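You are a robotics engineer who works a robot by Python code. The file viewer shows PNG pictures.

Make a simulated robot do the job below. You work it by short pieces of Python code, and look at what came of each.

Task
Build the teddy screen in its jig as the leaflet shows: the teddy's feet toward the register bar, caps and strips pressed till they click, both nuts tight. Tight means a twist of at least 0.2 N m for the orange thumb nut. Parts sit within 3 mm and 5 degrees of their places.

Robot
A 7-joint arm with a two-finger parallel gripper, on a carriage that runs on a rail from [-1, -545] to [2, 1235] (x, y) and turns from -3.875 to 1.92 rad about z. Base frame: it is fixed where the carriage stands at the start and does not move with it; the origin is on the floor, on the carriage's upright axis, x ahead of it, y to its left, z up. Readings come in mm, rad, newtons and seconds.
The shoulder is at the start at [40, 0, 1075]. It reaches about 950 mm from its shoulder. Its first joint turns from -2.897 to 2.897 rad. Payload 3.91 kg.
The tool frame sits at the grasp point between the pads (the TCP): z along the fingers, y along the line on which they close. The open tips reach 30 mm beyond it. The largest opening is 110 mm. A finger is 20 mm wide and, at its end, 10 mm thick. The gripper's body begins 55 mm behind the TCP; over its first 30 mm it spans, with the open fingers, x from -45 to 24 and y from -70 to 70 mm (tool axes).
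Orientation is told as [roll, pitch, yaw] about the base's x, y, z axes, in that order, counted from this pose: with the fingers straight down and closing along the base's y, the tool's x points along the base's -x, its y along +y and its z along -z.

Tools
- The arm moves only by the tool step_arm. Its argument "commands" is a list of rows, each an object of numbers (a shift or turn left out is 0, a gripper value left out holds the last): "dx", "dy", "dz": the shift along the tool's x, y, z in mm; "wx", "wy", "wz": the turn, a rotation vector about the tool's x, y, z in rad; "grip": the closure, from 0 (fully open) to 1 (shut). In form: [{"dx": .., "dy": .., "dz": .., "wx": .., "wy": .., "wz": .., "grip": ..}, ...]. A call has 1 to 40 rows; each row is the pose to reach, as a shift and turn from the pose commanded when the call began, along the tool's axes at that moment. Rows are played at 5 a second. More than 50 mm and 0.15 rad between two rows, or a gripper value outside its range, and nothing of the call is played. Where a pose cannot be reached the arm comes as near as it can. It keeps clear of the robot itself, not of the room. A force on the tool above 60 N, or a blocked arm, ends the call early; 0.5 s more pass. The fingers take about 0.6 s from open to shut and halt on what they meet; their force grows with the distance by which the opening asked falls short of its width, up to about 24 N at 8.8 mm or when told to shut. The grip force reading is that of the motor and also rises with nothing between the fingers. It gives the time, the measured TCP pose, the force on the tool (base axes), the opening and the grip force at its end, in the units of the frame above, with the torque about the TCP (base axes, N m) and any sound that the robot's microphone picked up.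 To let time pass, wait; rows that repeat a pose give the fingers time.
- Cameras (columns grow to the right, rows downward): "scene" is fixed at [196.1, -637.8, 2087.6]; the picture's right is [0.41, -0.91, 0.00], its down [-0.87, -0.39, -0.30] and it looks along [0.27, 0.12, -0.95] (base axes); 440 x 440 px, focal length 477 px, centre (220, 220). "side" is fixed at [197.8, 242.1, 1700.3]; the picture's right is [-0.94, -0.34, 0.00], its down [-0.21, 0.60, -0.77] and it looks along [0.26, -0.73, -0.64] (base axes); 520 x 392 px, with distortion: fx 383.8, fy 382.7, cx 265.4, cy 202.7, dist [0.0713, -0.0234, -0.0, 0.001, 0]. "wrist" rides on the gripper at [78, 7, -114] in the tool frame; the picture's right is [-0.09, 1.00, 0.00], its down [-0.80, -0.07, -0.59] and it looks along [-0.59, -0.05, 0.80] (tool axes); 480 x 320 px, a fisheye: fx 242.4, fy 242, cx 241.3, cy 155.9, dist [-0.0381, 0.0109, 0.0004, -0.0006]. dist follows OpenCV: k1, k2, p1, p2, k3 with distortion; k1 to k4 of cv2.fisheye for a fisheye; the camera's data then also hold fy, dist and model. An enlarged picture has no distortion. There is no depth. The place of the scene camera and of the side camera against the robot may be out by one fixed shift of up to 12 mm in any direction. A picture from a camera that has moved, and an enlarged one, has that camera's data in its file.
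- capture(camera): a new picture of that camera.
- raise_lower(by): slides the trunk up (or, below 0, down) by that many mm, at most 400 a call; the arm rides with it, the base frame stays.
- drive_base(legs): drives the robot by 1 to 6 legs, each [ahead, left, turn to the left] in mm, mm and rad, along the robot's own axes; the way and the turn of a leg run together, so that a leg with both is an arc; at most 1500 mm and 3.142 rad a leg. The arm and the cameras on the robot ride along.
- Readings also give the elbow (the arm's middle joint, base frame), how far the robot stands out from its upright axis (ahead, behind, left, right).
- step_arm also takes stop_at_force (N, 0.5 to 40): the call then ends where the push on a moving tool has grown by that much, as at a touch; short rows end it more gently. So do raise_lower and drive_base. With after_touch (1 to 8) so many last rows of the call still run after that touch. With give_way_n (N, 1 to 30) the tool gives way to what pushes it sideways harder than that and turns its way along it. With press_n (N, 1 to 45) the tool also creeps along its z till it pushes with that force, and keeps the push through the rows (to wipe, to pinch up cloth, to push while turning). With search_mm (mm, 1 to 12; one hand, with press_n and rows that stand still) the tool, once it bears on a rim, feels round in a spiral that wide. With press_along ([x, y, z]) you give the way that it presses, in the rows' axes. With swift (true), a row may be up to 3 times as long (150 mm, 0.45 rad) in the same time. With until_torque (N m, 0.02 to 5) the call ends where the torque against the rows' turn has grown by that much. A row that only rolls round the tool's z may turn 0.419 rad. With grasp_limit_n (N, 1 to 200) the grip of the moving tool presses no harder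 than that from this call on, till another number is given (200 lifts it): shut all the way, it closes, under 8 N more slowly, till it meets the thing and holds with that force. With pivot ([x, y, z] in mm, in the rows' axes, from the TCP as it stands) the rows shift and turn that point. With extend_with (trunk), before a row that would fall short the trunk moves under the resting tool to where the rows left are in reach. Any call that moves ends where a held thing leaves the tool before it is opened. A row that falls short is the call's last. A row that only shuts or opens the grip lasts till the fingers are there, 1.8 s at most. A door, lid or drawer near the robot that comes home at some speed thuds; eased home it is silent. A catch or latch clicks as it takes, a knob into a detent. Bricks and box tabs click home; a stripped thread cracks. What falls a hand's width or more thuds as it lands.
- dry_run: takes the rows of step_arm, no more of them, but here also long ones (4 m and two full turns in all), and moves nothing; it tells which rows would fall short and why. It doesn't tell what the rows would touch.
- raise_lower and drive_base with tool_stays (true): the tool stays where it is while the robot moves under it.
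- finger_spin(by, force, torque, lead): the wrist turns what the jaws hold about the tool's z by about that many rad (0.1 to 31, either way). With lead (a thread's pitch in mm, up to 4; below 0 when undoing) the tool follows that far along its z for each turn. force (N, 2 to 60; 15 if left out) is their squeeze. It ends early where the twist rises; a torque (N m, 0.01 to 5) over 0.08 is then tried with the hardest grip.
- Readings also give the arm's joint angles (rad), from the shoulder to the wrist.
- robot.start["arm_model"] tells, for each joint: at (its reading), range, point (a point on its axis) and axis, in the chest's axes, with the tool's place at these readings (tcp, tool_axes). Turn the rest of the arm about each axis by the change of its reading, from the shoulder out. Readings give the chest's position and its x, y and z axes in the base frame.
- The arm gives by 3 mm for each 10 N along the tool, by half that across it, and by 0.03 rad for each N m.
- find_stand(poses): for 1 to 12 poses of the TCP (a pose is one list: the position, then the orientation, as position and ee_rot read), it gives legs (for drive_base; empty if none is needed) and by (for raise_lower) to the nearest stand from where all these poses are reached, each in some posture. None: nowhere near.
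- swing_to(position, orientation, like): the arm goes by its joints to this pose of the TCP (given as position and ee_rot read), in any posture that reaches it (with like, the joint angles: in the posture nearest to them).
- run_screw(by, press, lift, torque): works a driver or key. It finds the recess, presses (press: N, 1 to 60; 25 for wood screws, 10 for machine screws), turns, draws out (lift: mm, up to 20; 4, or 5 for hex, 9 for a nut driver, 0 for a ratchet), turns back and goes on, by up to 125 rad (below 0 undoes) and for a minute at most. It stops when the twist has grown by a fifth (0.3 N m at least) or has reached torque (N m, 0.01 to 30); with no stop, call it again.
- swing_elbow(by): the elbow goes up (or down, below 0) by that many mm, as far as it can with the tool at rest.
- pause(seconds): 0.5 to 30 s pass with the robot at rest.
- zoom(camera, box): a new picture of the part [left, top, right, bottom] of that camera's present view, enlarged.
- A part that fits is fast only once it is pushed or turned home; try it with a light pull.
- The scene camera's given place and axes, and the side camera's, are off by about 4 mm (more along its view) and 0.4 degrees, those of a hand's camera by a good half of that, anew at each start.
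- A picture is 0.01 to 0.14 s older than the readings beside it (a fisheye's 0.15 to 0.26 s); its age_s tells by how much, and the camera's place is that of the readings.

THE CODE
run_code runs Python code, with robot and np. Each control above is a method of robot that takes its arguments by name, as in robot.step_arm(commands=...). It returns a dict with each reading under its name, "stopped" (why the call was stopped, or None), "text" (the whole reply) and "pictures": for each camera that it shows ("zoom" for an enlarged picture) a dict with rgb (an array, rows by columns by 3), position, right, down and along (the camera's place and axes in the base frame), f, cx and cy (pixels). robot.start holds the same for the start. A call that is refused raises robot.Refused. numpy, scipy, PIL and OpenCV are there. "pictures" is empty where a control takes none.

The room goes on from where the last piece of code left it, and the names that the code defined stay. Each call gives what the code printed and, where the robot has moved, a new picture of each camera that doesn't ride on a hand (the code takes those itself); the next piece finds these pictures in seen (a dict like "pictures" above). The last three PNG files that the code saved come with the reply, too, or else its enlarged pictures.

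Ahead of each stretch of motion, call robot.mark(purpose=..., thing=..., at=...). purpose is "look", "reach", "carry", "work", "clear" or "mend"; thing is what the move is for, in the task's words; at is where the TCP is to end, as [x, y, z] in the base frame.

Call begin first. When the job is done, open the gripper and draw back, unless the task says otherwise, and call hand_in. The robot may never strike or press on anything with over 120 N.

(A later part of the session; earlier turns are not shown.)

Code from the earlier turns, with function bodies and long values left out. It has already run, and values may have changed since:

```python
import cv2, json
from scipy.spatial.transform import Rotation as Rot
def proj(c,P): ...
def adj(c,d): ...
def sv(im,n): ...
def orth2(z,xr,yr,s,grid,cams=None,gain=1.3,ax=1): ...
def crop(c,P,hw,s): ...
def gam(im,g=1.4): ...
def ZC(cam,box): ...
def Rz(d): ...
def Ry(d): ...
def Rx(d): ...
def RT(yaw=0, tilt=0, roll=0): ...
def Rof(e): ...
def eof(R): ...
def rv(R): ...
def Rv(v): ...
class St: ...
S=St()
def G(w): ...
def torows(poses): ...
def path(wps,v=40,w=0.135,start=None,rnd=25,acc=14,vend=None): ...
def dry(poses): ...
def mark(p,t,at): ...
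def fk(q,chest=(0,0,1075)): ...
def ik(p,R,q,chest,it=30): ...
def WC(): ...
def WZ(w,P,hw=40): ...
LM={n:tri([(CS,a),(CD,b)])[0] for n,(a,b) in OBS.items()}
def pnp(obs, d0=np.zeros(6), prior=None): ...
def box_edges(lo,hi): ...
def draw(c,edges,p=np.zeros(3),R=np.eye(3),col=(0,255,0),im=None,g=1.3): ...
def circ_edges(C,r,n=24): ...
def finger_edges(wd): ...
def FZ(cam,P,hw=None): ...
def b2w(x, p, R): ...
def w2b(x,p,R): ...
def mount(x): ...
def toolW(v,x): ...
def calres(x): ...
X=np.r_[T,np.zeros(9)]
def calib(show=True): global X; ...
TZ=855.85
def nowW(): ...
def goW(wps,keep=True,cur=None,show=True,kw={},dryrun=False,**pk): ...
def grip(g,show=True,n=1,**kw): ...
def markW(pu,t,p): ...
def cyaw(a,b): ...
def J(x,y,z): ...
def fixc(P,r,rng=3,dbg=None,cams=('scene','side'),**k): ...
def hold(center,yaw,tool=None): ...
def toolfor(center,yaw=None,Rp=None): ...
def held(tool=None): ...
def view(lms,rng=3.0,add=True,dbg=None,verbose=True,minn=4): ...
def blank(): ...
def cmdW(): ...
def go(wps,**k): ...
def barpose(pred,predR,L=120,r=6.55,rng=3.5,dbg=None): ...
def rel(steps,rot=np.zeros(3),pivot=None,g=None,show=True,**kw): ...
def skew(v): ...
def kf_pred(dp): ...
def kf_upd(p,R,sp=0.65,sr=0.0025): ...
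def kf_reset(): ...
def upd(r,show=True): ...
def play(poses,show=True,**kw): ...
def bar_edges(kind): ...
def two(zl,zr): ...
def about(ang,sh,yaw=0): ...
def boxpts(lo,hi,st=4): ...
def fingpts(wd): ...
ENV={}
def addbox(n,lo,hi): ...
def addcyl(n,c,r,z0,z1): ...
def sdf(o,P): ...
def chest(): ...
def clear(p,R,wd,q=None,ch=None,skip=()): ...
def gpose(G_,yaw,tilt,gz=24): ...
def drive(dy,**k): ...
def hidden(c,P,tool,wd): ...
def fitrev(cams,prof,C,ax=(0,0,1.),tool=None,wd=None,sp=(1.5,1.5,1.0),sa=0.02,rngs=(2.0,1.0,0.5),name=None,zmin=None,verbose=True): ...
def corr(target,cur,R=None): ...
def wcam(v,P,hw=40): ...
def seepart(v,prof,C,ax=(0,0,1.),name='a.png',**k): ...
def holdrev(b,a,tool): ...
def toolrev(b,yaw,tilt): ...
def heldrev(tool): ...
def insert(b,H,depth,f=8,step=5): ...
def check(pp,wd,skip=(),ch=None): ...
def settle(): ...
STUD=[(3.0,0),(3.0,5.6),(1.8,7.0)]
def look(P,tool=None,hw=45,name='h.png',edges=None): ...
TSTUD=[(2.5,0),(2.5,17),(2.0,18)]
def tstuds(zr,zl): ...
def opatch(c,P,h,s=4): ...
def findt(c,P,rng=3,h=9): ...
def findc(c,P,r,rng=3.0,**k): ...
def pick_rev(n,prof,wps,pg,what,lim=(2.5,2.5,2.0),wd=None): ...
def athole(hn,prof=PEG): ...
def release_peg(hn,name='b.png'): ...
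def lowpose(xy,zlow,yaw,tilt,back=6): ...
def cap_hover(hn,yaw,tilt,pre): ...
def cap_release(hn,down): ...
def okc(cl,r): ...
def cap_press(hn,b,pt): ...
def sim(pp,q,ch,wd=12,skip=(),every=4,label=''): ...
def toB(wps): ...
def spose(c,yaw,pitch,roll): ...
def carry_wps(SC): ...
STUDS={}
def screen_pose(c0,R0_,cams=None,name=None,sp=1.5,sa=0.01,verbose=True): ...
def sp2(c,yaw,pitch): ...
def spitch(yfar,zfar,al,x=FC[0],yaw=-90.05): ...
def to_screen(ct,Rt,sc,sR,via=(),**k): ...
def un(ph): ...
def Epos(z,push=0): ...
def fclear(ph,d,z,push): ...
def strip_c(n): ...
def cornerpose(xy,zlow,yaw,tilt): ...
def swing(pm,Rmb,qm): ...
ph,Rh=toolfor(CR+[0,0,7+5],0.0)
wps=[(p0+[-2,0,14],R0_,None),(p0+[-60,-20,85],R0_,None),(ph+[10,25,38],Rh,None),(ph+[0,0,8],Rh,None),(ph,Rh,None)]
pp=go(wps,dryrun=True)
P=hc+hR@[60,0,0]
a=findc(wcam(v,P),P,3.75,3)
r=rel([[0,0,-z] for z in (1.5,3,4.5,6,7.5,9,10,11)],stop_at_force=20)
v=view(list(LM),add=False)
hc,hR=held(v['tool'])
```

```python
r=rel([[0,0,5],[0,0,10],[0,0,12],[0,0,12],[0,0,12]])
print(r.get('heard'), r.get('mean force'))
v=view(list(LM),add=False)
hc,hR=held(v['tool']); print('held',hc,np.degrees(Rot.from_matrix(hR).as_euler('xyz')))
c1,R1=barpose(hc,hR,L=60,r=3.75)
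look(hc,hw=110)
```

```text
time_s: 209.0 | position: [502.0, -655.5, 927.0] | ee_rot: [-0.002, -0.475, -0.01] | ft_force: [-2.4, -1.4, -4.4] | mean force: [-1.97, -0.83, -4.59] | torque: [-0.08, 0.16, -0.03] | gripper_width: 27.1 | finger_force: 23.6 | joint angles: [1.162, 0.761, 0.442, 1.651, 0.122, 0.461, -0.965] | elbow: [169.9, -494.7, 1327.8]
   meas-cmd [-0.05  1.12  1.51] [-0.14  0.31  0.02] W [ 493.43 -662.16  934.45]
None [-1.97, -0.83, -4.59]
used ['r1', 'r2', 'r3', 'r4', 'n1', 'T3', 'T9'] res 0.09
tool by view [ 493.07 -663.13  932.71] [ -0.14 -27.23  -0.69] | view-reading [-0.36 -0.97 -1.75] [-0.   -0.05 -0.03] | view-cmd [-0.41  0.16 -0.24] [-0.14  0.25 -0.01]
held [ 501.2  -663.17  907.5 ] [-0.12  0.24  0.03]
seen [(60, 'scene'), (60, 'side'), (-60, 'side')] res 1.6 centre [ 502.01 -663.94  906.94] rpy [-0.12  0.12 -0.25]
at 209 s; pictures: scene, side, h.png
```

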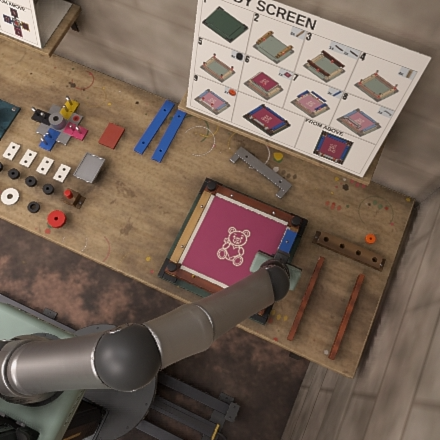

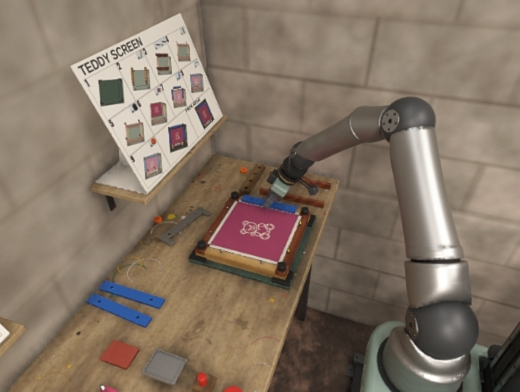

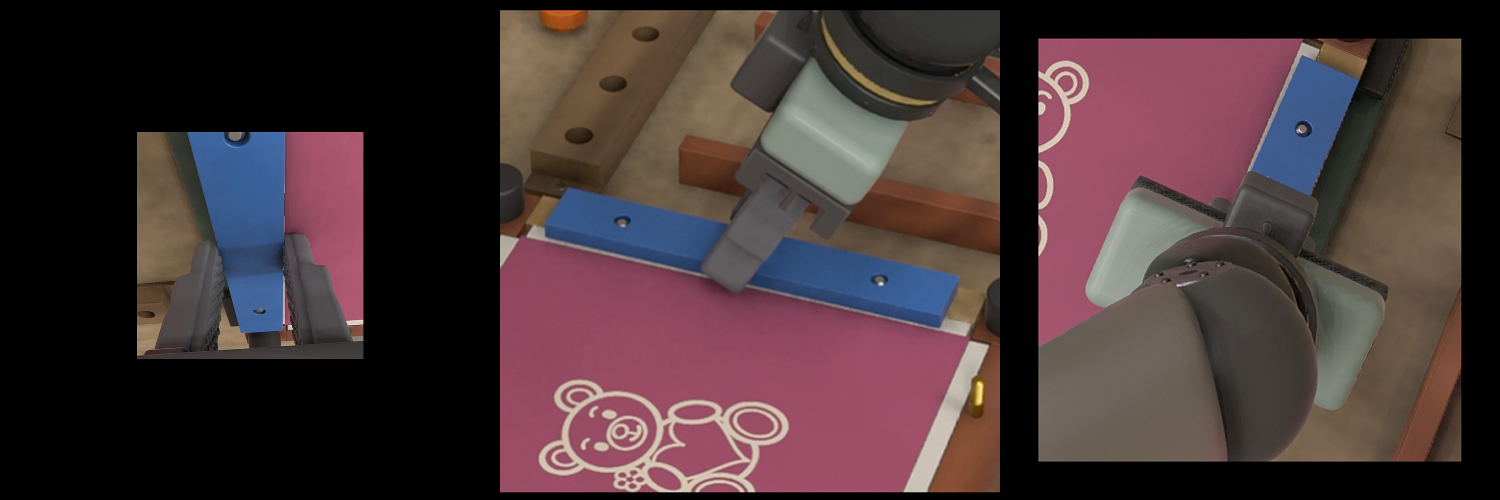

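```python
addbox('SR',[409,-677.5,897.85],[593.5,-649,905.85])
markW('clear','strip',v['tool'][0]+[0,0,30])
r=rel([[0,0,-1.8]],show=False); r=grip(G(38))
c,yw=strip_c('S2'); print(c,yw)
pg,Rg=cornerpose(c,TZ+2.0,yw,0); print(pg)
p0,R0_=cmdW()
wps=[(p0+[0,0,16],R0_,None),(p0+[20,40,45],R0_,None),(np.array([610,-330,965.]),RT(yw,10),None),(pg+[-15,0,45],Rg,None),(pg+[0,0,22],Rg,None),(pg+[0,0,12],Rg,None)]
pp=go(wps,dryrun=True); print(len(pp))
cl=check(pp,38,skip=('SR','frame','stRfar','stRnear')); r=dry(pp)
if okc(cl,r):
    markW('reach','strip',pg)
    play(pp); settle(); v=view(list(LM),add=False); print('target',pg)
    look(c,hw=110)
```

```text
time_s: 210.8 | position: [502.7, -656.5, 925.5] | ee_rot: [-0.003, -0.48, -0.01] | ft_force: [0.5, -0.2, -0.1] | mean force: [-0.41, -0.21, -0.79] | torque: [0.0, -0.01, 0.01] | gripper_width: 37.5 | finger_force: 0.1 | joint angles: [1.169, 0.764, 0.447, 1.655, 0.126, 0.454, -0.97] | elbow: [168.8, -497.4, 1327.7]
   meas-cmd [0.65 0.12 1.81] [-0.19  0.02 -0.01] W [ 494.12 -663.16  932.95]
[ 736.63 -238.23  863.85] -0.22608563007012208
[ 736.63 -238.23  887.85]
17
clearance {'fing': (7.5, 'S2'), 'hand': (-0.0, 'shelf'), 'arm': (-4.0, 'shelf')} ik 0.0 [ 0.03  1.13  0.1   0.84 -0.09  1.17  0.05]
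dry: every row is in reach
at 211 s; pictures: scene, side
```

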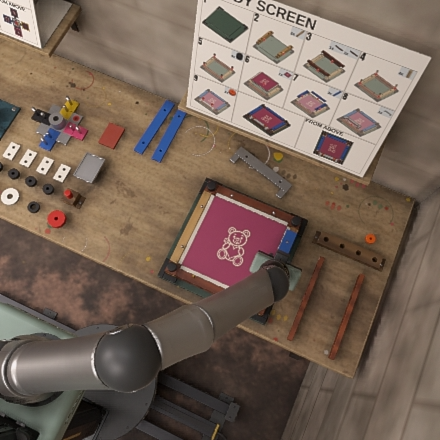

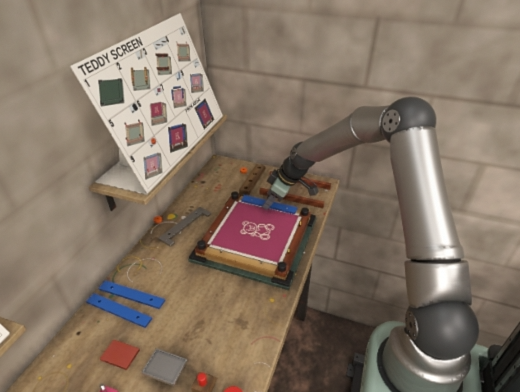

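```python
wps=[(p0+[0,0,16],R0_,None),(p0+[15,45,45],R0_,None),(np.array([615,-270,962.]),RT(yw,8),None),(pg+[-25,3,42],Rg,None),(pg+[0,0,22],Rg,None),(pg+[0,0,12],Rg,None)]
pp=go(wps,dryrun=True); print(len(pp))
cl=check(pp,38,skip=('SR','frame','stRfar','stRnear')); r=dry(pp)
if okc(cl,r):
    markW('reach','strip',pg)
    play(pp); settle(); v=view(list(LM),add=False); print('target',pg)
    look(c,hw=110)
```

```text
18
clearance {'fing': (7.5, 'S2'), 'hand': (26.7, 'shelf'), 'arm': (21.9, 'shelf')} ik 0.0 [ 0.02  1.13  0.09  0.84 -0.09  1.17  0.05]
dry: every row is in reach
time_s: 214.9 | position: [744.4, -230.5, 894.6] | ee_rot: [-0.003, -0.002, -0.006] | ft_force: [0.5, 0.5, -0.6] | torque: [-0.03, 0.01, 0.01] | gripper_width: 37.5 | finger_force: 0.0 | joint angles: [0.03, 1.124, 0.086, 0.852, -0.087, 1.168, 0.054] | elbow: [398.8, -244.9, 1203.9]
   meas-cmd [-0.06  0.62  1.9 ] [-0.19 -0.08 -0.22] W [ 736.57 -237.61  901.75]
used ['S2a', 'S2b', 'S3b', 'Ra', 'T7', 'T8', 'T9'] res 0.35
tool by view [ 736.28 -237.78  901.75] [-0.28 -0.06 -0.42] | view-reading [-0.29 -0.07  0.2 ] [-0.09  0.02  0.03] | view-cmd [-0.36 -0.    0.41] [-0.25 -0.01 -0.13]
target [ 736.63 -238.23  887.85]
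at 215 s; pictures: scene, side, h.png
```

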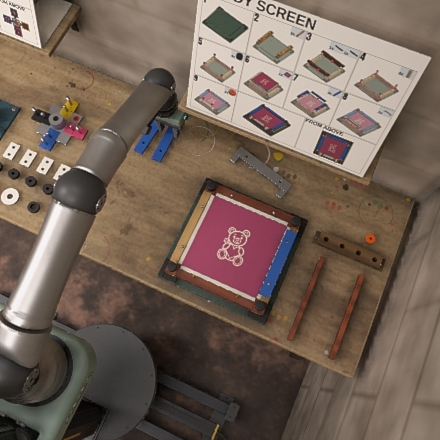

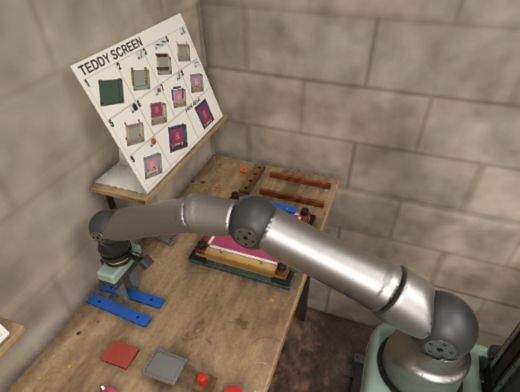

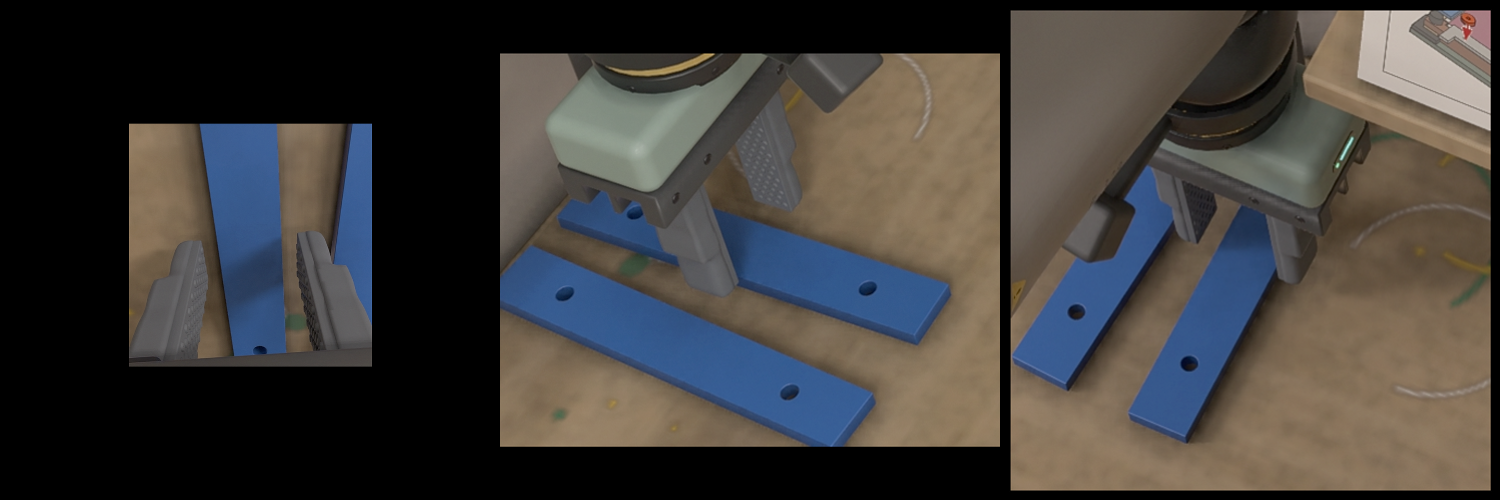

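```python
d_=pg-v['tool'][0]+[0,0,0.2]; print(d_)
r=rel([d_*.4,d_*.75,d_],stop_at_force=3)
r=grip(1.0)
v=view(list(LM),add=False)
print('target',pg)
c1,R1=barpose(np.r_[c[:2],863.85],Rz(yw),L=60,r=3.75)
for sx in(60,-60):
    P=c1+R1@[sx,0,0]
    try:
        a=findc(wcam(v,P),P,3.75,3); print(sx,'wrist',a and (a['P'],a['inl'],a['r']),'pred',P)
    except Exception as e: print(sx,e)
look(np.array([c[0],c[1],TZ+8]),hw=70)
```

```text
[  0.35  -0.45 -13.7 ]
time_s: 216.3 | position: [742.8, -230.7, 882.0] | ee_rot: [-0.003, -0.002, -0.006] | ft_force: [-0.7, -0.5, -0.1] | torque: [0.01, -0.05, -0.01] | gripper_width: 37.5 | finger_force: 0.1 | joint angles: [0.03, 1.143, 0.084, 0.855, -0.089, 1.147, 0.054] | elbow: [403.1, -240.4, 1197.3]
   meas-cmd [-2.01  0.42  1.51] [-0.16 -0.04 -0.16] W [ 734.96 -237.81  889.15]
time_s: 216.9 | position: [742.8, -230.8, 881.9] | ee_rot: [-0.003, -0.002, -0.006] | ft_force: [0.1, -0.2, -0.4] | mean force: [0.0, 0.65, 0.04] | torque: [0.02, -0.03, -0.05] | gripper_width: 27.1 | finger_force: 24.6 | joint angles: [0.03, 1.143, 0.084, 0.855, -0.089, 1.145, 0.054] | elbow: [400.0, -242.4, 1201.1]
   meas-cmd [-1.12  0.14  0.74] [-0.13 -0.03 -0.13] W [ 734.96 -237.91  889.05]
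used ['S2b', 'S3b', 'Ra', 'T7', 'T9'] res 0.09
tool by view [ 736.33 -237.95  888.41] [-0.21 -0.1  -0.38] | view-reading [ 1.37 -0.04 -0.64] [-0.02 -0.02  0.07] | view-cmd [0.25 0.09 0.09] [-0.14 -0.05 -0.06]
target [ 736.63 -238.23  887.85]
seen [(-60, 'scene'), (-60, 'side')] res 0.0 centre [ 736.57 -237.92  863.87] rpy [-0.    0.   -0.24]
60 wrist (array([ 798.69, -238.27,  863.87]), 0.5277777777777778, np.float64(4.065037026964983)) pred [ 796.57 -238.17  863.87]
-60 wrist (array([ 676.61, -237.88,  863.87]), 0.9305555555555556, np.float64(3.810117164349825)) pred [ 676.57 -237.67  863.87]
at 217 s; pictures: scene, side, h.png
```

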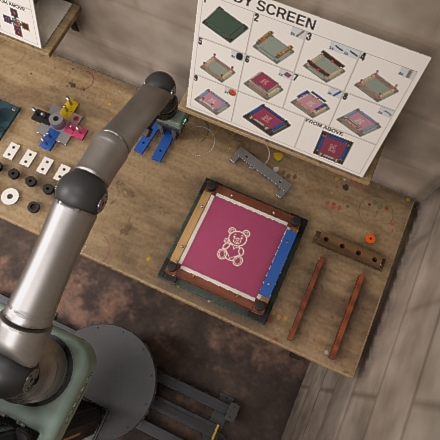

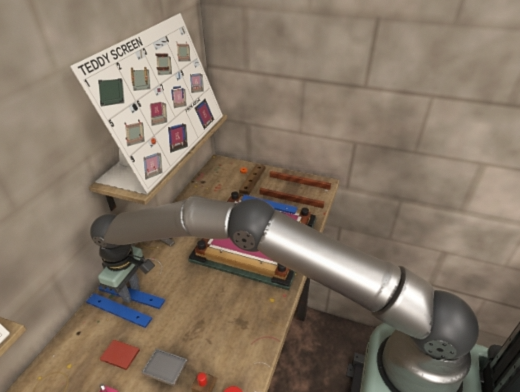

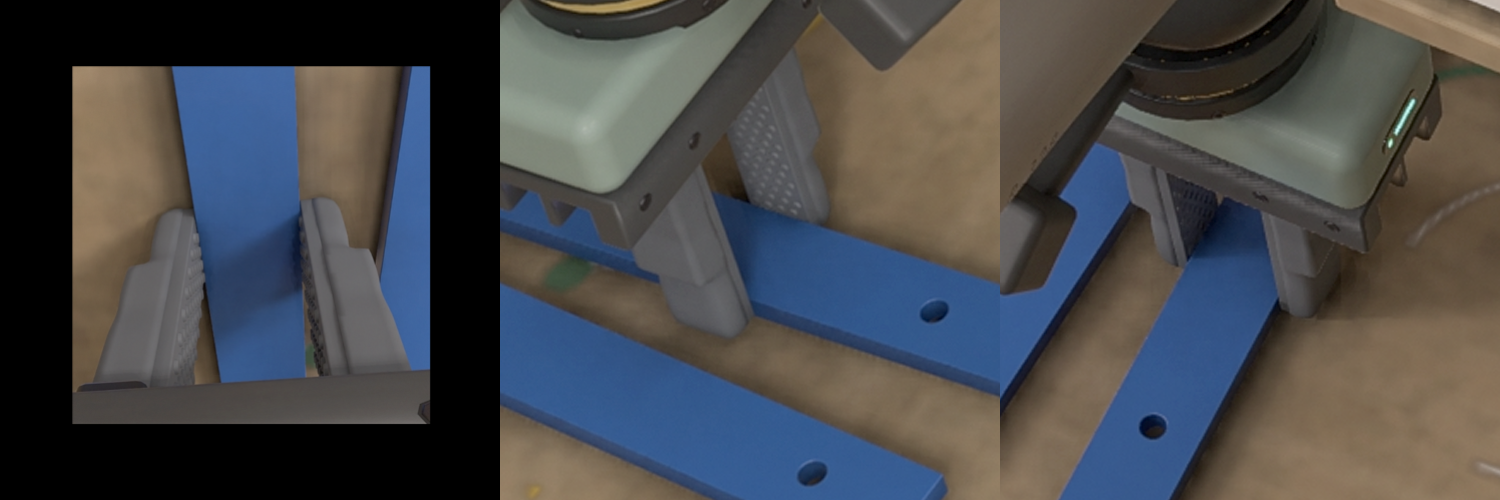

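```python
hold([736.58,-238.03,863.85],-0.33,tool=v['tool']); print(S.hp)
for k_ in ['S2a','S2b']: LM.pop(k_)
ENV.pop('S2')
CB=np.array([621.45,-543.35,905.85])
ph,Rh=toolfor(CB+[0,0,7+6],-90.05); print(ph)
p0,R0_=cmdW()
wps=[(p0+[0,0,14],R0_,None),(p0+[-35,0,50],RT(-5,0),None),(np.array([610,-262,972.]),RT(-35,0),None),(np.array([590,-400,975.]),RT(-75,0),None),(ph+[-8,8,28],Rh,None),(ph+[0,0,8],Rh,None),(ph,Rh,None)]
pp=go(wps,dryrun=True); print(len(pp))
cl=check(pp,27); r=dry(pp)
def stripclear(pp,skip=(),L=92,W=14,extra=None):
    g=np.array([[x,y,z] for x in np.linspace(-L,L,24) for y in(-W,0,W) for z in(0,-8)])
    if extra is not None: g=np.vstack([g,extra])
    out=[]
    for p,R,_ in pp:
        c_,R_=held(b2w(X,p,R)); P=c_+g@R_.T
        d=min((round(float(sdf(o,P).min()),1),n) for n,o in ENV.items() if n not in skip); out.append(d)
    return out
print(stripclear(pp))
blank()
```

```text
[-0.21  0.02 24.56]
[ 621.53 -543.1   943.41]
18
clearance {'fing': (11.2, 'table'), 'hand': (18.8, 'shelf'), 'arm': (11.8, 'shelf')} ik 0.0 [ 0.32  0.94 -0.27  1.13  0.24  1.1   0.98]
dry: every row is in reach
[(8.5, 'table'), (24.9, 'wall'), (45.8, 'S3'), (55.7, 'S3'), (66.9, 'S3'), (75.9, 'table'), (83.0, 'table'), (65.8, 'frame'), (37.1, 'capBL'), (25.0, 'capBL'), (25.6, 'capBL'), (26.3, 'capBL'), (25.7, 'capBL'), (24.7, 'capBL'), (23.7, 'capBL'), (19.3, 'capBL'), (11.8, 'stBl'), (5.6, 'stBl')]
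at 217 s; pictures: scene, side, a.png
```

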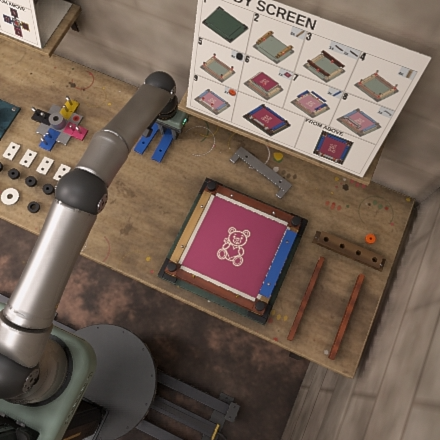

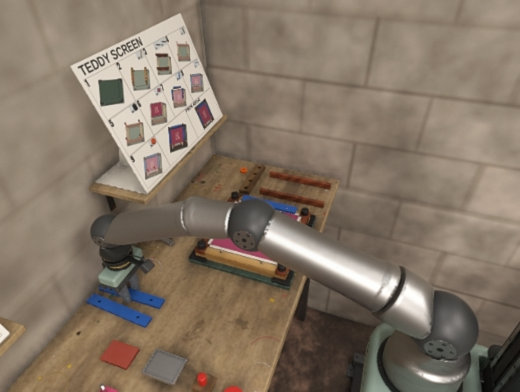

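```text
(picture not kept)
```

```python
pw=v['tool'][0]-205*v['tool'][1][:,2]
out=[]
for cam in('scene','side'):
    cz=FZ(cam,pw); sc=cz['f']/((pw-cz['pos'])@cz['R'][2])
    cc=crop(cz,pw,75*sc,600/(150*sc)); im=gam(cc['rgb'],1.6).copy(); u=proj(cc,pw); s2=cc['f']/((pw-cc['pos'])@cc['R'][2])
    for r_ in(42,50): cv2.circle(im,(int(u[0]),int(u[1])),int(r_*s2),(0,255,0),1)
    out.append(cv2.resize(im,(600,600)))
sv(np.hstack(out),'a.png')
```

```text
at 217 s; pictures: a.png
```

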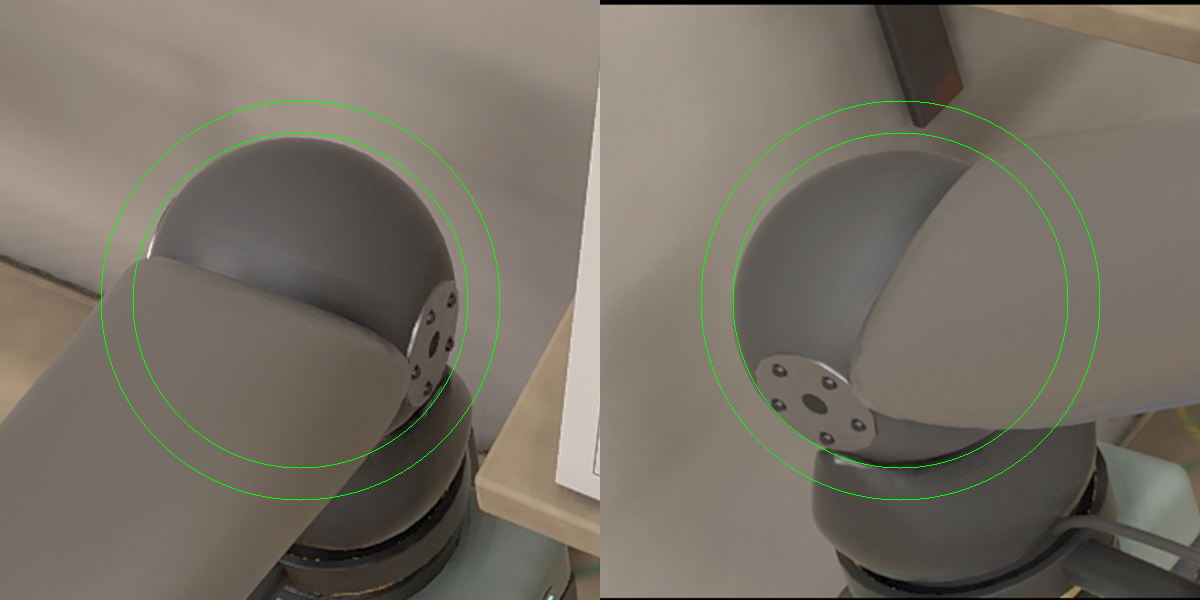

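```python
markW('carry','strip',ph)
r=play(pp)
settle()
v=view(list(LM),add=False)
hc,hR=held(v['tool']); print('held',hc,np.degrees(Rot.from_matrix(hR).as_euler('xyz')),'target',CB)
c1,R1=barpose(hc,hR,L=60,r=3.75)
P=hc+hR@[-60,0,0]; a=findc(wcam(v,P),P,3.75,3); print('near hole by wrist',a and (a['P'],a['inl'],a['r']),'pred',P)
look(hc,hw=110)
```

```text
time_s: 221.0 | position: [631.5, -538.0, 935.7] | ee_rot: [0.002, -0.005, -1.572] | ft_force: [-0.9, -0.3, -0.7] | torque: [0.01, 0.02, 0.01] | gripper_width: 27.1 | finger_force: 24.1 | joint angles: [0.328, 0.944, -0.281, 1.126, 0.25, 1.101, 0.967] | elbow: [347.5, -353.4, 1270.9]
   meas-cmd [ 1.62 -1.79 -0.38] [-0.21 -0.29 -0.08] W [ 623.14 -544.89  943.03]
used ['Ra', 'Rb', 'T7', 'T8'] res 0.39
tool by view [ 622.95 -544.4   941.77] [  0.11  -0.27 -90.16] | view-reading [-0.09  0.49 -0.96] [ 0.04 -0.03  0.01] | view-cmd [ 0.35 -0.13 -1.41] [-0.12 -0.25 -0.07]
held [ 623.01 -544.72  917.21] [  0.32  -0.17 -90.11] target [ 621.45 -543.35  905.85]
seen [(60, 'scene'), (-60, 'scene'), (-60, 'side')] res 2.0 centre [ 623.37 -544.94  917.79] rpy [  0.32  -0.21 -89.81]
near hole by wrist (array([ 622.64, -484.7 ,  917.03]), 1.0, np.float64(3.844086952355731)) pred [ 623.13 -484.72  917.03]
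at 221 s; pictures: scene, side, h.png
```

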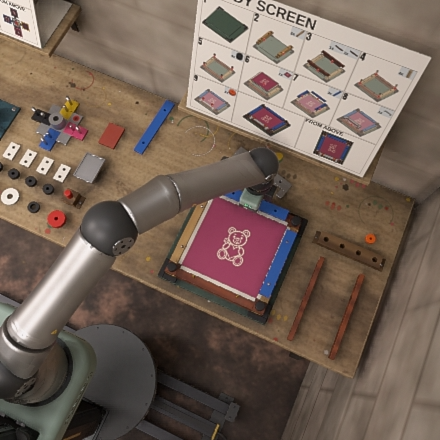

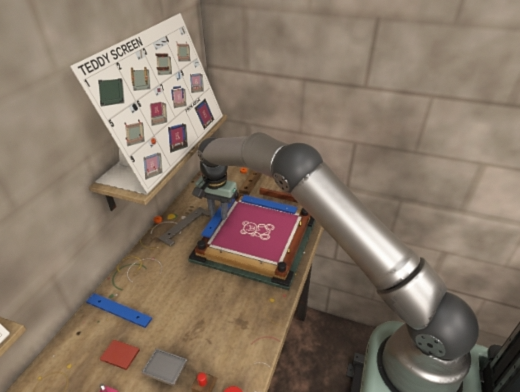

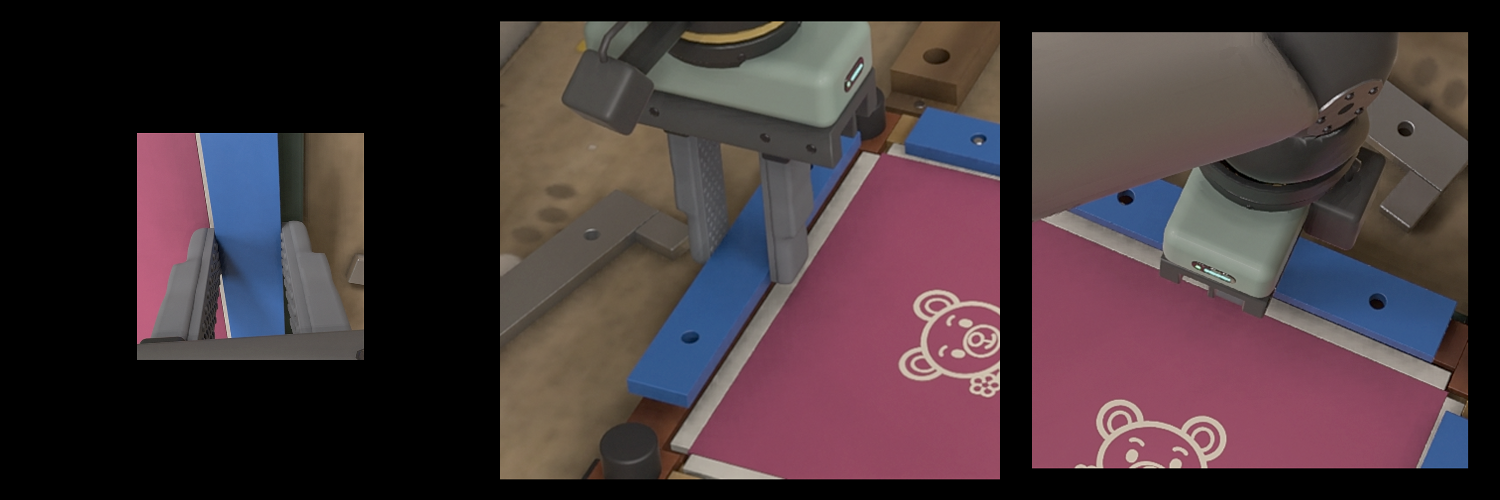

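```python
dxy=np.array([-1.5,1.4,0])
markW('carry','strip',v['tool'][0]+dxy+[0,0,-10.5])
r=rel([dxy+[0,0,-z] for z in(1.5,4,6.5,8.5,10.5)],stop_at_force=4)
print(r.get('heard'))
settle()
v=view(list(LM),add=False)
hc,hR=held(v['tool']); print('held',hc,np.degrees(Rot.from_matrix(hR).as_euler('xyz')))
c1,R1=barpose(hc,hR,L=60,r=3.75)
look(hc,hw=110)
```

```text
time_s: 222.8 | position: [630.7, -535.1, 924.9] | ee_rot: [0.002, -0.005, -1.572] | ft_force: [0.2, -0.4, -1.2] | torque: [-0.01, 0.03, -0.01] | gripper_width: 27.1 | finger_force: 24.3 | joint angles: [0.326, 0.951, -0.278, 1.145, 0.253, 1.077, 0.965] | elbow: [351.1, -349.0, 1267.4]
   meas-cmd [ 1.24  0.88 -0.45] [-0.16 -0.21 -0.09] W [ 622.34 -541.99  932.23]
None
used ['Ra', 'Rb', 'T7', 'T8'] res 0.39
tool by view [ 621.65 -542.26  931.6 ] [  0.08  -0.28 -90.12] | view-reading [-0.8  -0.27 -0.72] [ 0.03 -0.   -0.06] | view-cmd [ 0.05  0.25 -0.9 ] [-0.1  -0.17 -0.02]
held [ 621.7  -542.59  907.05] [  0.29  -0.18 -90.07]
seen [(60, 'scene'), (-60, 'scene'), (-60, 'side')] res 1.4 centre [ 621.99 -542.75  907.48] rpy [  0.29  -0.22 -89.84]
at 223 s; pictures: scene, side, h.png
```

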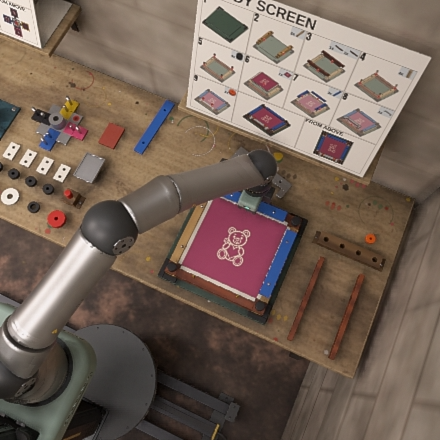

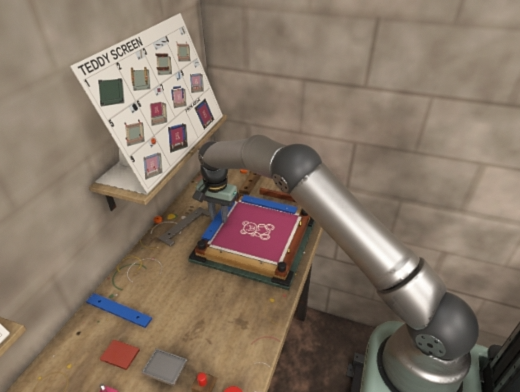

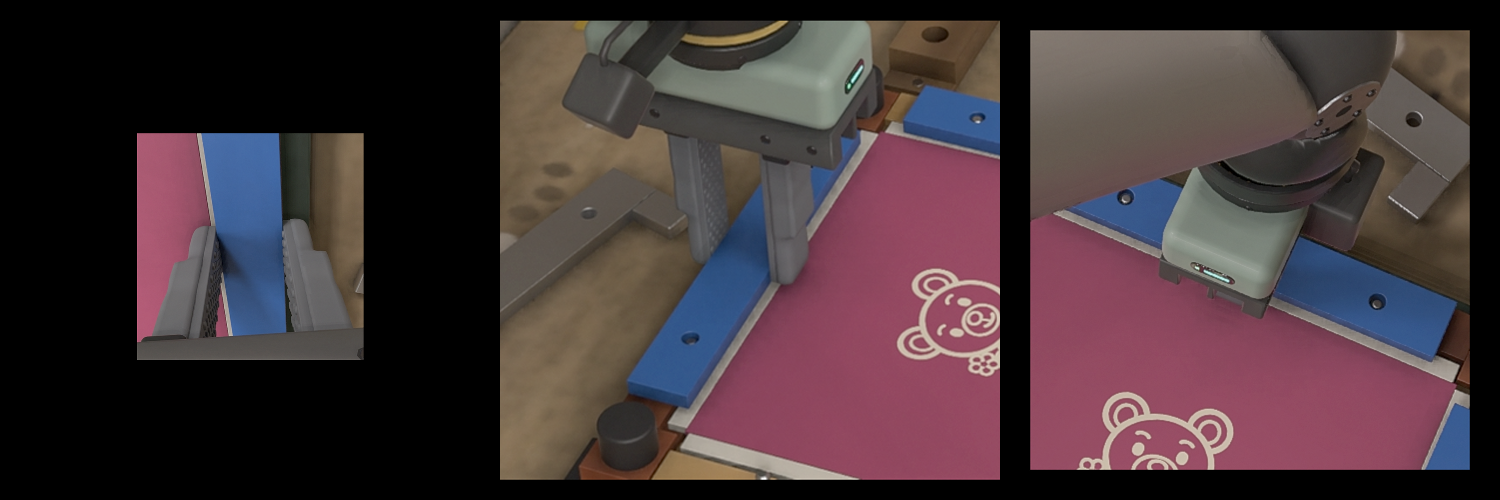

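```python
markW('work','strip',v['tool'][0]+[0,0,-1.3])
z0=S.cp[2]
r=rel([[-.1,-.4,-z] for z in (1.5,3,4.5,6,7.3,8.5)],stop_at_force=20)
print(r.get('heard'))
hc,hR=held(); 
look(hc,hw=110)
```

```text
time_s: 224.9 | position: [628.5, -535.3, 923.1] | ee_rot: [0.0, -0.005, -1.57] | ft_force: [-0.7, 0.5, 15.4] | torque: [0.13, 0.24, -0.03] | gripper_width: 27.1 | finger_force: 23.7 | joint angles: [0.328, 0.956, -0.278, 1.14, 0.253, 1.079, 0.965] | elbow: [350.1, -352.6, 1264.2] | heard: snap
   meas-cmd [-1.36  0.72  6.43] [-0.13 -0.05  0.04] W [ 620.14 -542.19  930.43]
snap
at 225 s; pictures: scene, side, h.png
```

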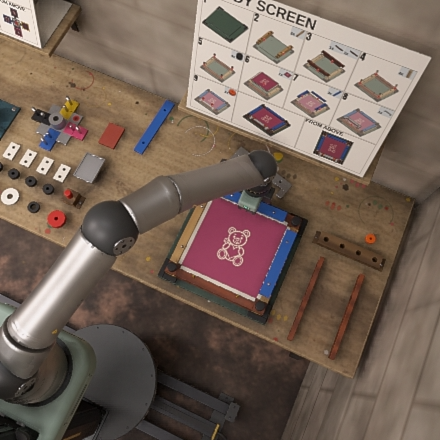

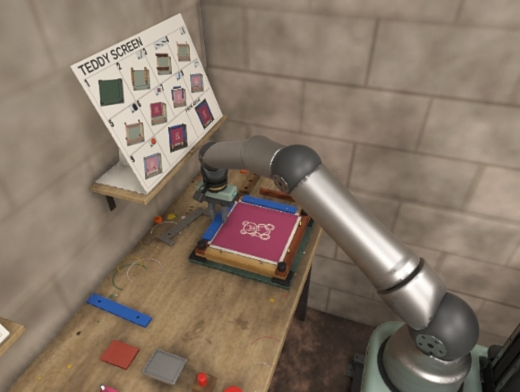

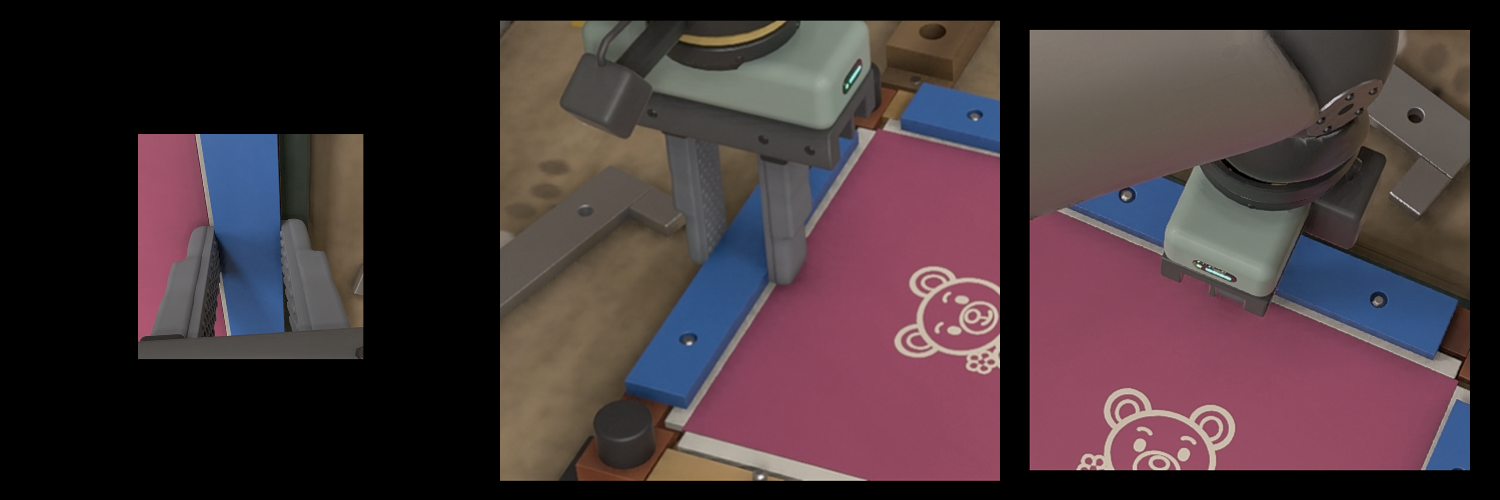

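```python
r=rel([[0,0,4],[0,0,7.5],[0,0,8.5],[0,0,8.5],[0,0,8.5]])
print(r.get('heard'), r.get('mean force'))
v=view(list(LM),add=False)
hc,hR=held(v['tool']); print('held',hc,np.degrees(Rot.from_matrix(hR).as_euler('xyz')))
c1,R1=barpose(hc,hR,L=60,r=3.75)
look(hc,hw=110)
```

```text
time_s: 226.0 | position: [628.5, -535.2, 923.3] | ee_rot: [0.0, -0.003, -1.57] | ft_force: [0.0, 0.5, -1.9] | mean force: [0.61, -0.13, -2.37] | torque: [0.05, 0.02, 0.0] | gripper_width: 27.1 | finger_force: 23.5 | joint angles: [0.326, 0.951, -0.278, 1.147, 0.253, 1.075, 0.965] | elbow: [349.0, -350.5, 1266.7]
   meas-cmd [-1.36  0.82 -1.87] [-0.02 -0.05  0.04] W [ 620.14 -542.09  930.63]
None [0.61, -0.13, -2.37]
used ['Ra', 'Rb', 'T7', 'T8'] res 0.32
tool by view [ 621.22 -542.41  930.12] [  0.07  -0.17 -90.11] | view-reading [ 1.08 -0.33 -0.51] [ 0.02 -0.1  -0.05] | view-cmd [ 0.16  0.23 -1.78] [ 0.01 -0.14 -0.02]
held [ 621.27 -542.7   905.56] [  0.28  -0.07 -90.06]
seen [(60, 'scene'), (-60, 'scene'), (-60, 'side')] res 1.4 centre [ 621.73 -542.8   905.77] rpy [  0.28  -0.1  -89.86]
at 226 s; pictures: scene, side, h.png
```

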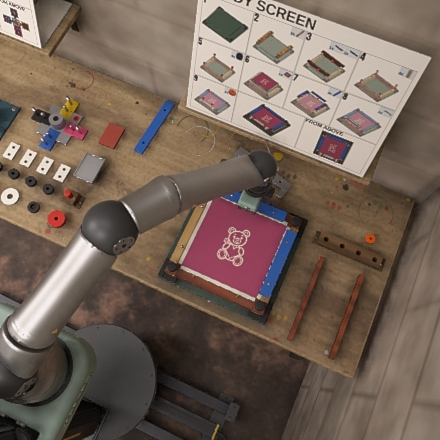

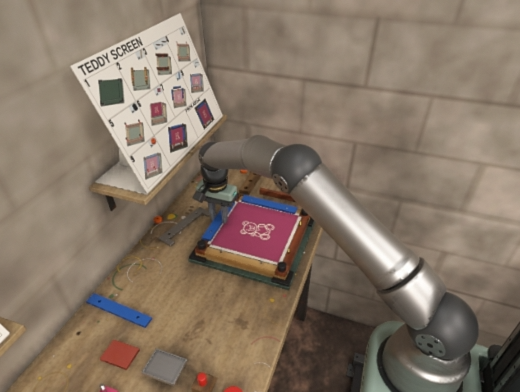

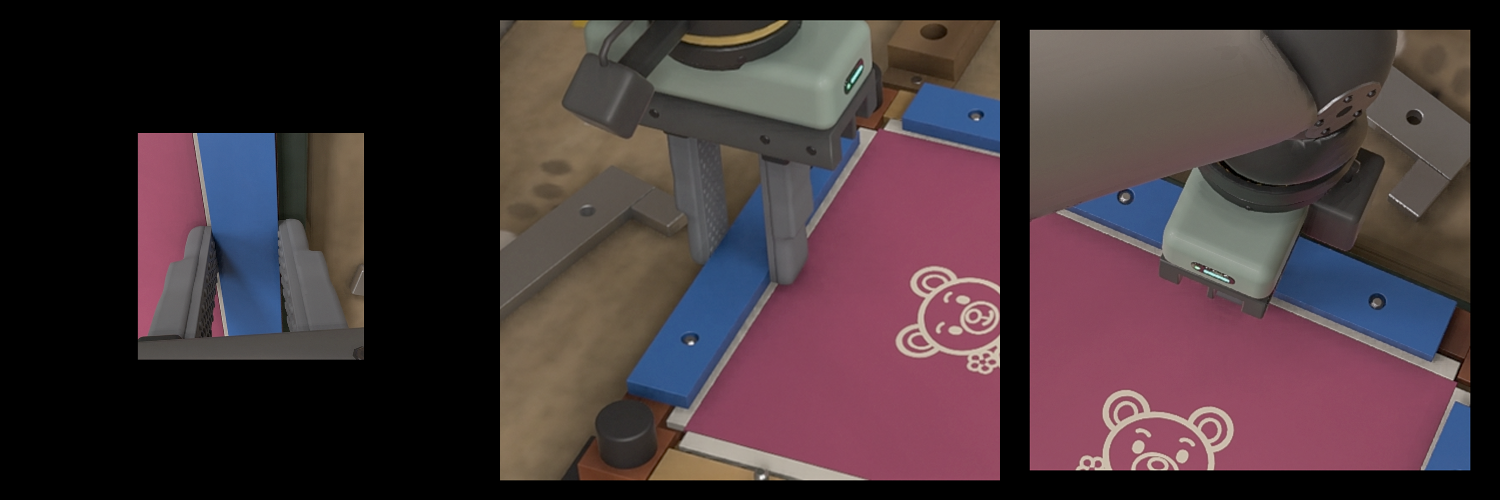

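```python
addbox('SB',[607.3,-635,897.85],[635.7,-451,905.85])
markW('clear','strip',v['tool'][0]+[0,0,25])
r=grip(G(38))
c,yw=strip_c('S3'); print(c,yw)
pg,Rg=cornerpose(c,TZ+2.2,yw,0); print(pg)
p0,R0_=cmdW()
wps=[(p0+[0,0,14],R0_,None),(p0+[-22,25,40],RT(-85,0),None),(np.array([605,-265,968.]),RT(-30,0),None),(pg+[-25,-8,42],Rg,None),(pg+[0,0,22],Rg,None),(pg+[0,0,12],Rg,None)]
pp=go(wps,dryrun=True); print(len(pp))
cl=check(pp,38,skip=('SB','frame','stBl','stBr')); r=dry(pp)
if cl['hand'][0]>14 and cl['arm'][0]>10 and cl['fing'][0]>2.5 and 'every row is in reach' in r['text']:
    markW('reach','strip',pg)
    play(pp); settle(); v=view(list(LM),add=False); print('target',pg)
    look(c,hw=110)
```

```text
time_s: 226.6 | position: [630.6, -534.6, 924.7] | ee_rot: [0.002, -0.003, -1.57] | ft_force: [-0.9, 1.2, 0.4] | mean force: [-0.03, -0.09, -0.92] | torque: [0.0, 0.01, 0.01] | gripper_width: 37.9 | finger_force: 0.0 | joint angles: [0.326, 0.951, -0.278, 1.145, 0.253, 1.077, 0.965] | elbow: [349.5, -352.7, 1268.1]
   meas-cmd [1.18 1.16 0.13] [-0.02 -0.15  0.04] W [ 622.24 -541.49  932.03]
[ 738.52 -186.85  863.85] -4.540335853577269
[ 738.52 -186.85  888.05]
16
clearance {'fing': (7.2, 'S3'), 'hand': (20.7, 'shelf'), 'arm': (13.3, 'shelf')} ik 0.0 [-0.06  1.15  0.07  0.81 -0.07  1.19  0.19]
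dry: every row is in reach
time_s: 230.3 | position: [745.0, -178.1, 893.6] | ee_rot: [0.003, 0.003, -0.073] | ft_force: [-0.6, 0.0, 0.2] | torque: [0.01, -0.02, -0.04] | gripper_width: 37.9 | finger_force: 0.0 | joint angles: [-0.045, 1.15, 0.08, 0.805, -0.075, 1.192, 0.187] | elbow: [401.9, -218.6, 1198.6]
   meas-cmd [-1.26  1.64  0.68] [0.16 0.19 0.25] W [ 737.26 -185.21  900.73]
used ['S3a', 'S3b', 'Ra', 'T7', 'T9'] res 0.1
tool by view [ 738.4  -185.6   899.82] [ 0.17  0.26 -4.33] | view-reading [ 1.04 -0.49 -0.51] [ 0.03  0.06 -0.05] | view-cmd [ 0.84  0.1  -0.74] [0.14 0.2  0.13]
target [ 738.52 -186.85  888.05]
at 231 s; pictures: scene, side, h.png
```

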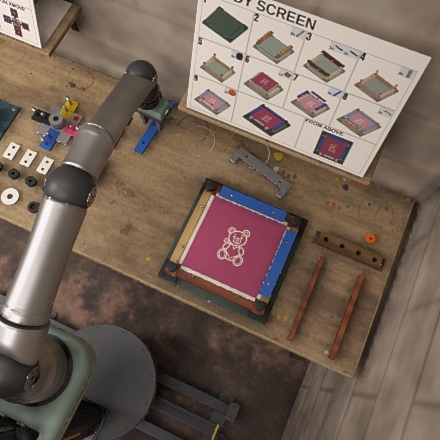

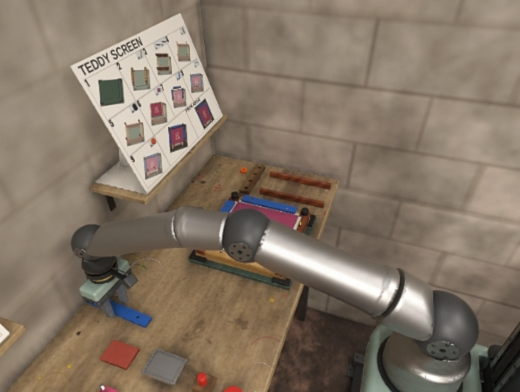

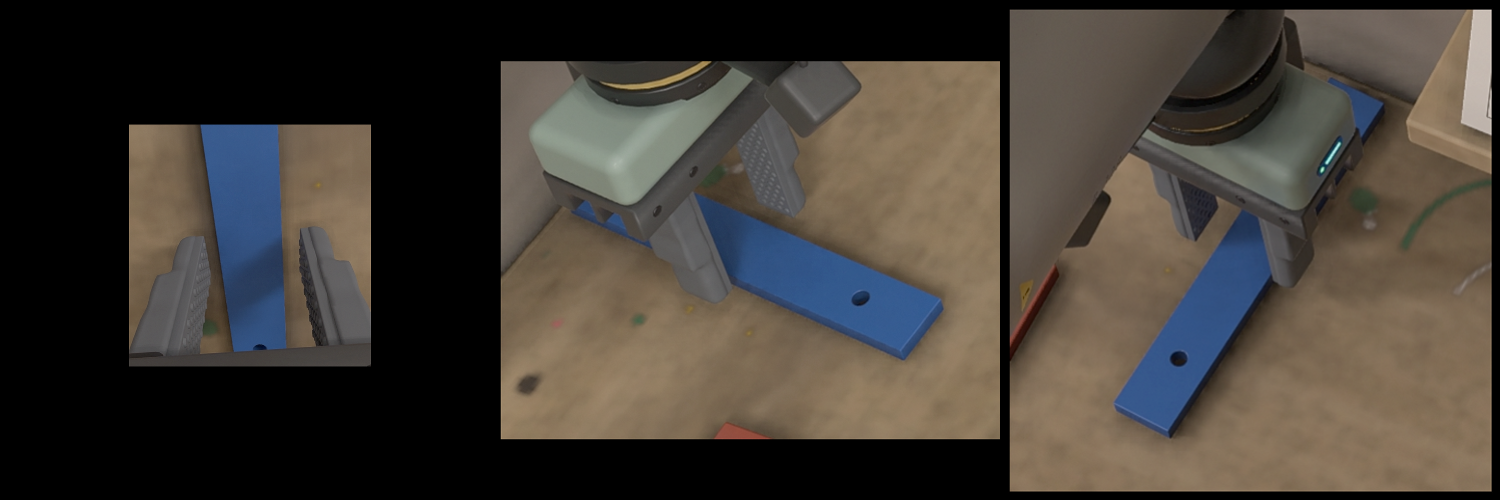

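```python
d_=pg-v['tool'][0]; print(d_)
r=rel([d_*.4,d_*.75,d_],stop_at_force=3)
r=grip(1.0)
v=view(list(LM),add=False)
print('target',pg)
c1,R1=barpose(np.r_[c[:2],863.85],Rz(yw),L=60,r=3.75)
P=c1+R1@[-60,0,0]
a=findc(wcam(v,P),P,3.75,3); print('wrist',a and (a['P'],a['inl'],a['r']),'pred',P)
ywh=0.5*(yw+np.degrees(eof(v['tool'][1]))[2]); print(ywh)
hold(c1,ywh,tool=v['tool']); print(S.hp)
for k_ in ['S3a','S3b']: LM.pop(k_)
ENV.pop('S3')
ST2={}
for n in('Lfar','Lnear','Tl','Tr'):
    P=STUDS[n]; prof=TSTUD if n[0]=='T' else STUD
    cams=[FZ(cc,P+[0,0,4]) for cc in('side','scene')]
    b,a=fitrev(cams,prof,np.r_[P[:2],897.85],sp=(1.,1.,.2),sa=0.002,verbose=False); ST2[n]=b; print(n,b,b-P)
CL=np.array([501.15,-422.9,905.85])
ph,Rh=toolfor(CL+[0,0,7+5],-0.05); print(ph)
p0,R0_=cmdW()
wps=[(p0+[0,0,14],R0_,None),(p0+[-35,-8,50],R0_,None),(np.array([600,-270,970.]),RT(-2,0),None),(ph+[8,25,30],Rh,None),(ph+[0,0,8],Rh,None),(ph,Rh,None)]
pp=go(wps,dryrun=True); print(len(pp))
cl=check(pp,27); r=dry(pp); print(stripclear(pp))
blank()
```

```text
[  0.12  -1.25 -11.77]
time_s: 231.8 | position: [744.9, -179.1, 882.4] | ee_rot: [0.003, 0.003, -0.073] | ft_force: [0.4, 0.4, 0.0] | torque: [-0.03, 0.01, 0.01] | gripper_width: 37.9 | finger_force: 0.1 | joint angles: [-0.044, 1.162, 0.08, 0.812, -0.075, 1.173, 0.185] | elbow: [402.6, -217.0, 1190.9]
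   meas-cmd [-0.52  0.74  0.74] [0.11 0.15 0.17] W [ 737.16 -186.21  889.53]
time_s: 232.3 | position: [744.9, -179.2, 882.2] | ee_rot: [0.003, 0.003, -0.073] | ft_force: [-0.5, 0.4, 0.1] | mean force: [0.22, 0.29, -0.17] | torque: [0.02, -0.03, -0.05] | gripper_width: 27.0 | finger_force: 23.8 | joint angles: [-0.044, 1.162, 0.08, 0.812, -0.075, 1.171, 0.185] | elbow: [402.6, -217.0, 1190.9]
   meas-cmd [-0.27  0.32  0.22] [0.09 0.12 0.14] W [ 737.15 -186.31  889.33]
used ['S3b', 'T7', 'T9'] res 0.05
tool by view [ 737.88 -186.72  889.61] [ 0.24  0.22 -4.35] | view-reading [ 0.72 -0.4   0.28] [ 0.09  0.   -0.07] | view-cmd [ 0.45 -0.08  0.5 ] [0.18 0.12 0.07]
target [ 738.52 -186.85  888.05]
seen [(60, 'scene'), (-60, 'scene'), (-60, 'side')] res 0.9 centre [ 738.44 -187.96  864.24] rpy [-0.   -0.38 -5.2 ]
wrist (array([ 678.71, -182.13,  863.84]), 0.9027777777777778, np.float64(3.7950705267627005)) pred [ 678.69 -182.51  863.84]
-4.446293869335493
[-0.75 -1.3  25.37]
Lfar [ 561.22 -422.95  897.92] [-0.01  0.24 -0.02]
Lnear [ 441.32 -422.57  897.85] [ 0.17  0.19 -0.27]
Tl [ 381.24 -483.28  897.85] [-0.12 -0.07  0.48]
Tr [ 381.42 -602.76  897.85] [ 0.14 -0.16  0.01]
[ 500.49 -421.71  943.22]
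13
clearance {'fing': (12.0, 'table'), 'hand': (42.2, 'shelf'), 'arm': (38.6, 'shelf')} ik 0.0 [ 0.42  0.56  0.08  1.85 -0.06  0.75 -0.31]
dry: every row is in reach
[(8.4, 'table'), (22.5, 'wall'), (47.7, 'wall'), (59.3, 'table'), (68.2, 'table'), (77.1, 'table'), (80.9, 'table'), (78.6, 'capBL'), (50.4, 'capBL'), (28.7, 'capBL'), (18.1, 'capBL'), (10.3, 'stLfar'), (4.6, 'stLfar')]
at 232 s; pictures: scene, side, a.png
```

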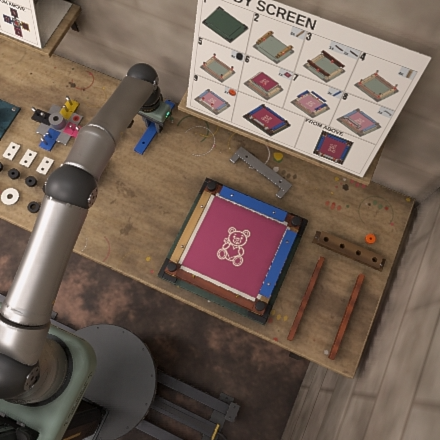

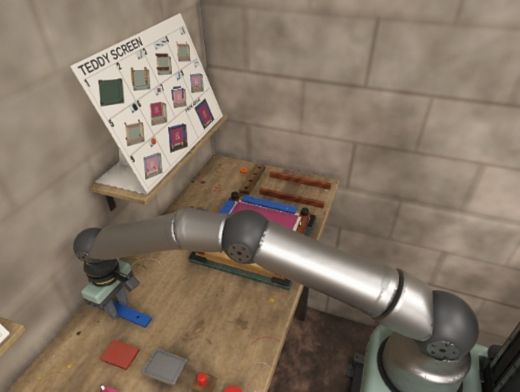

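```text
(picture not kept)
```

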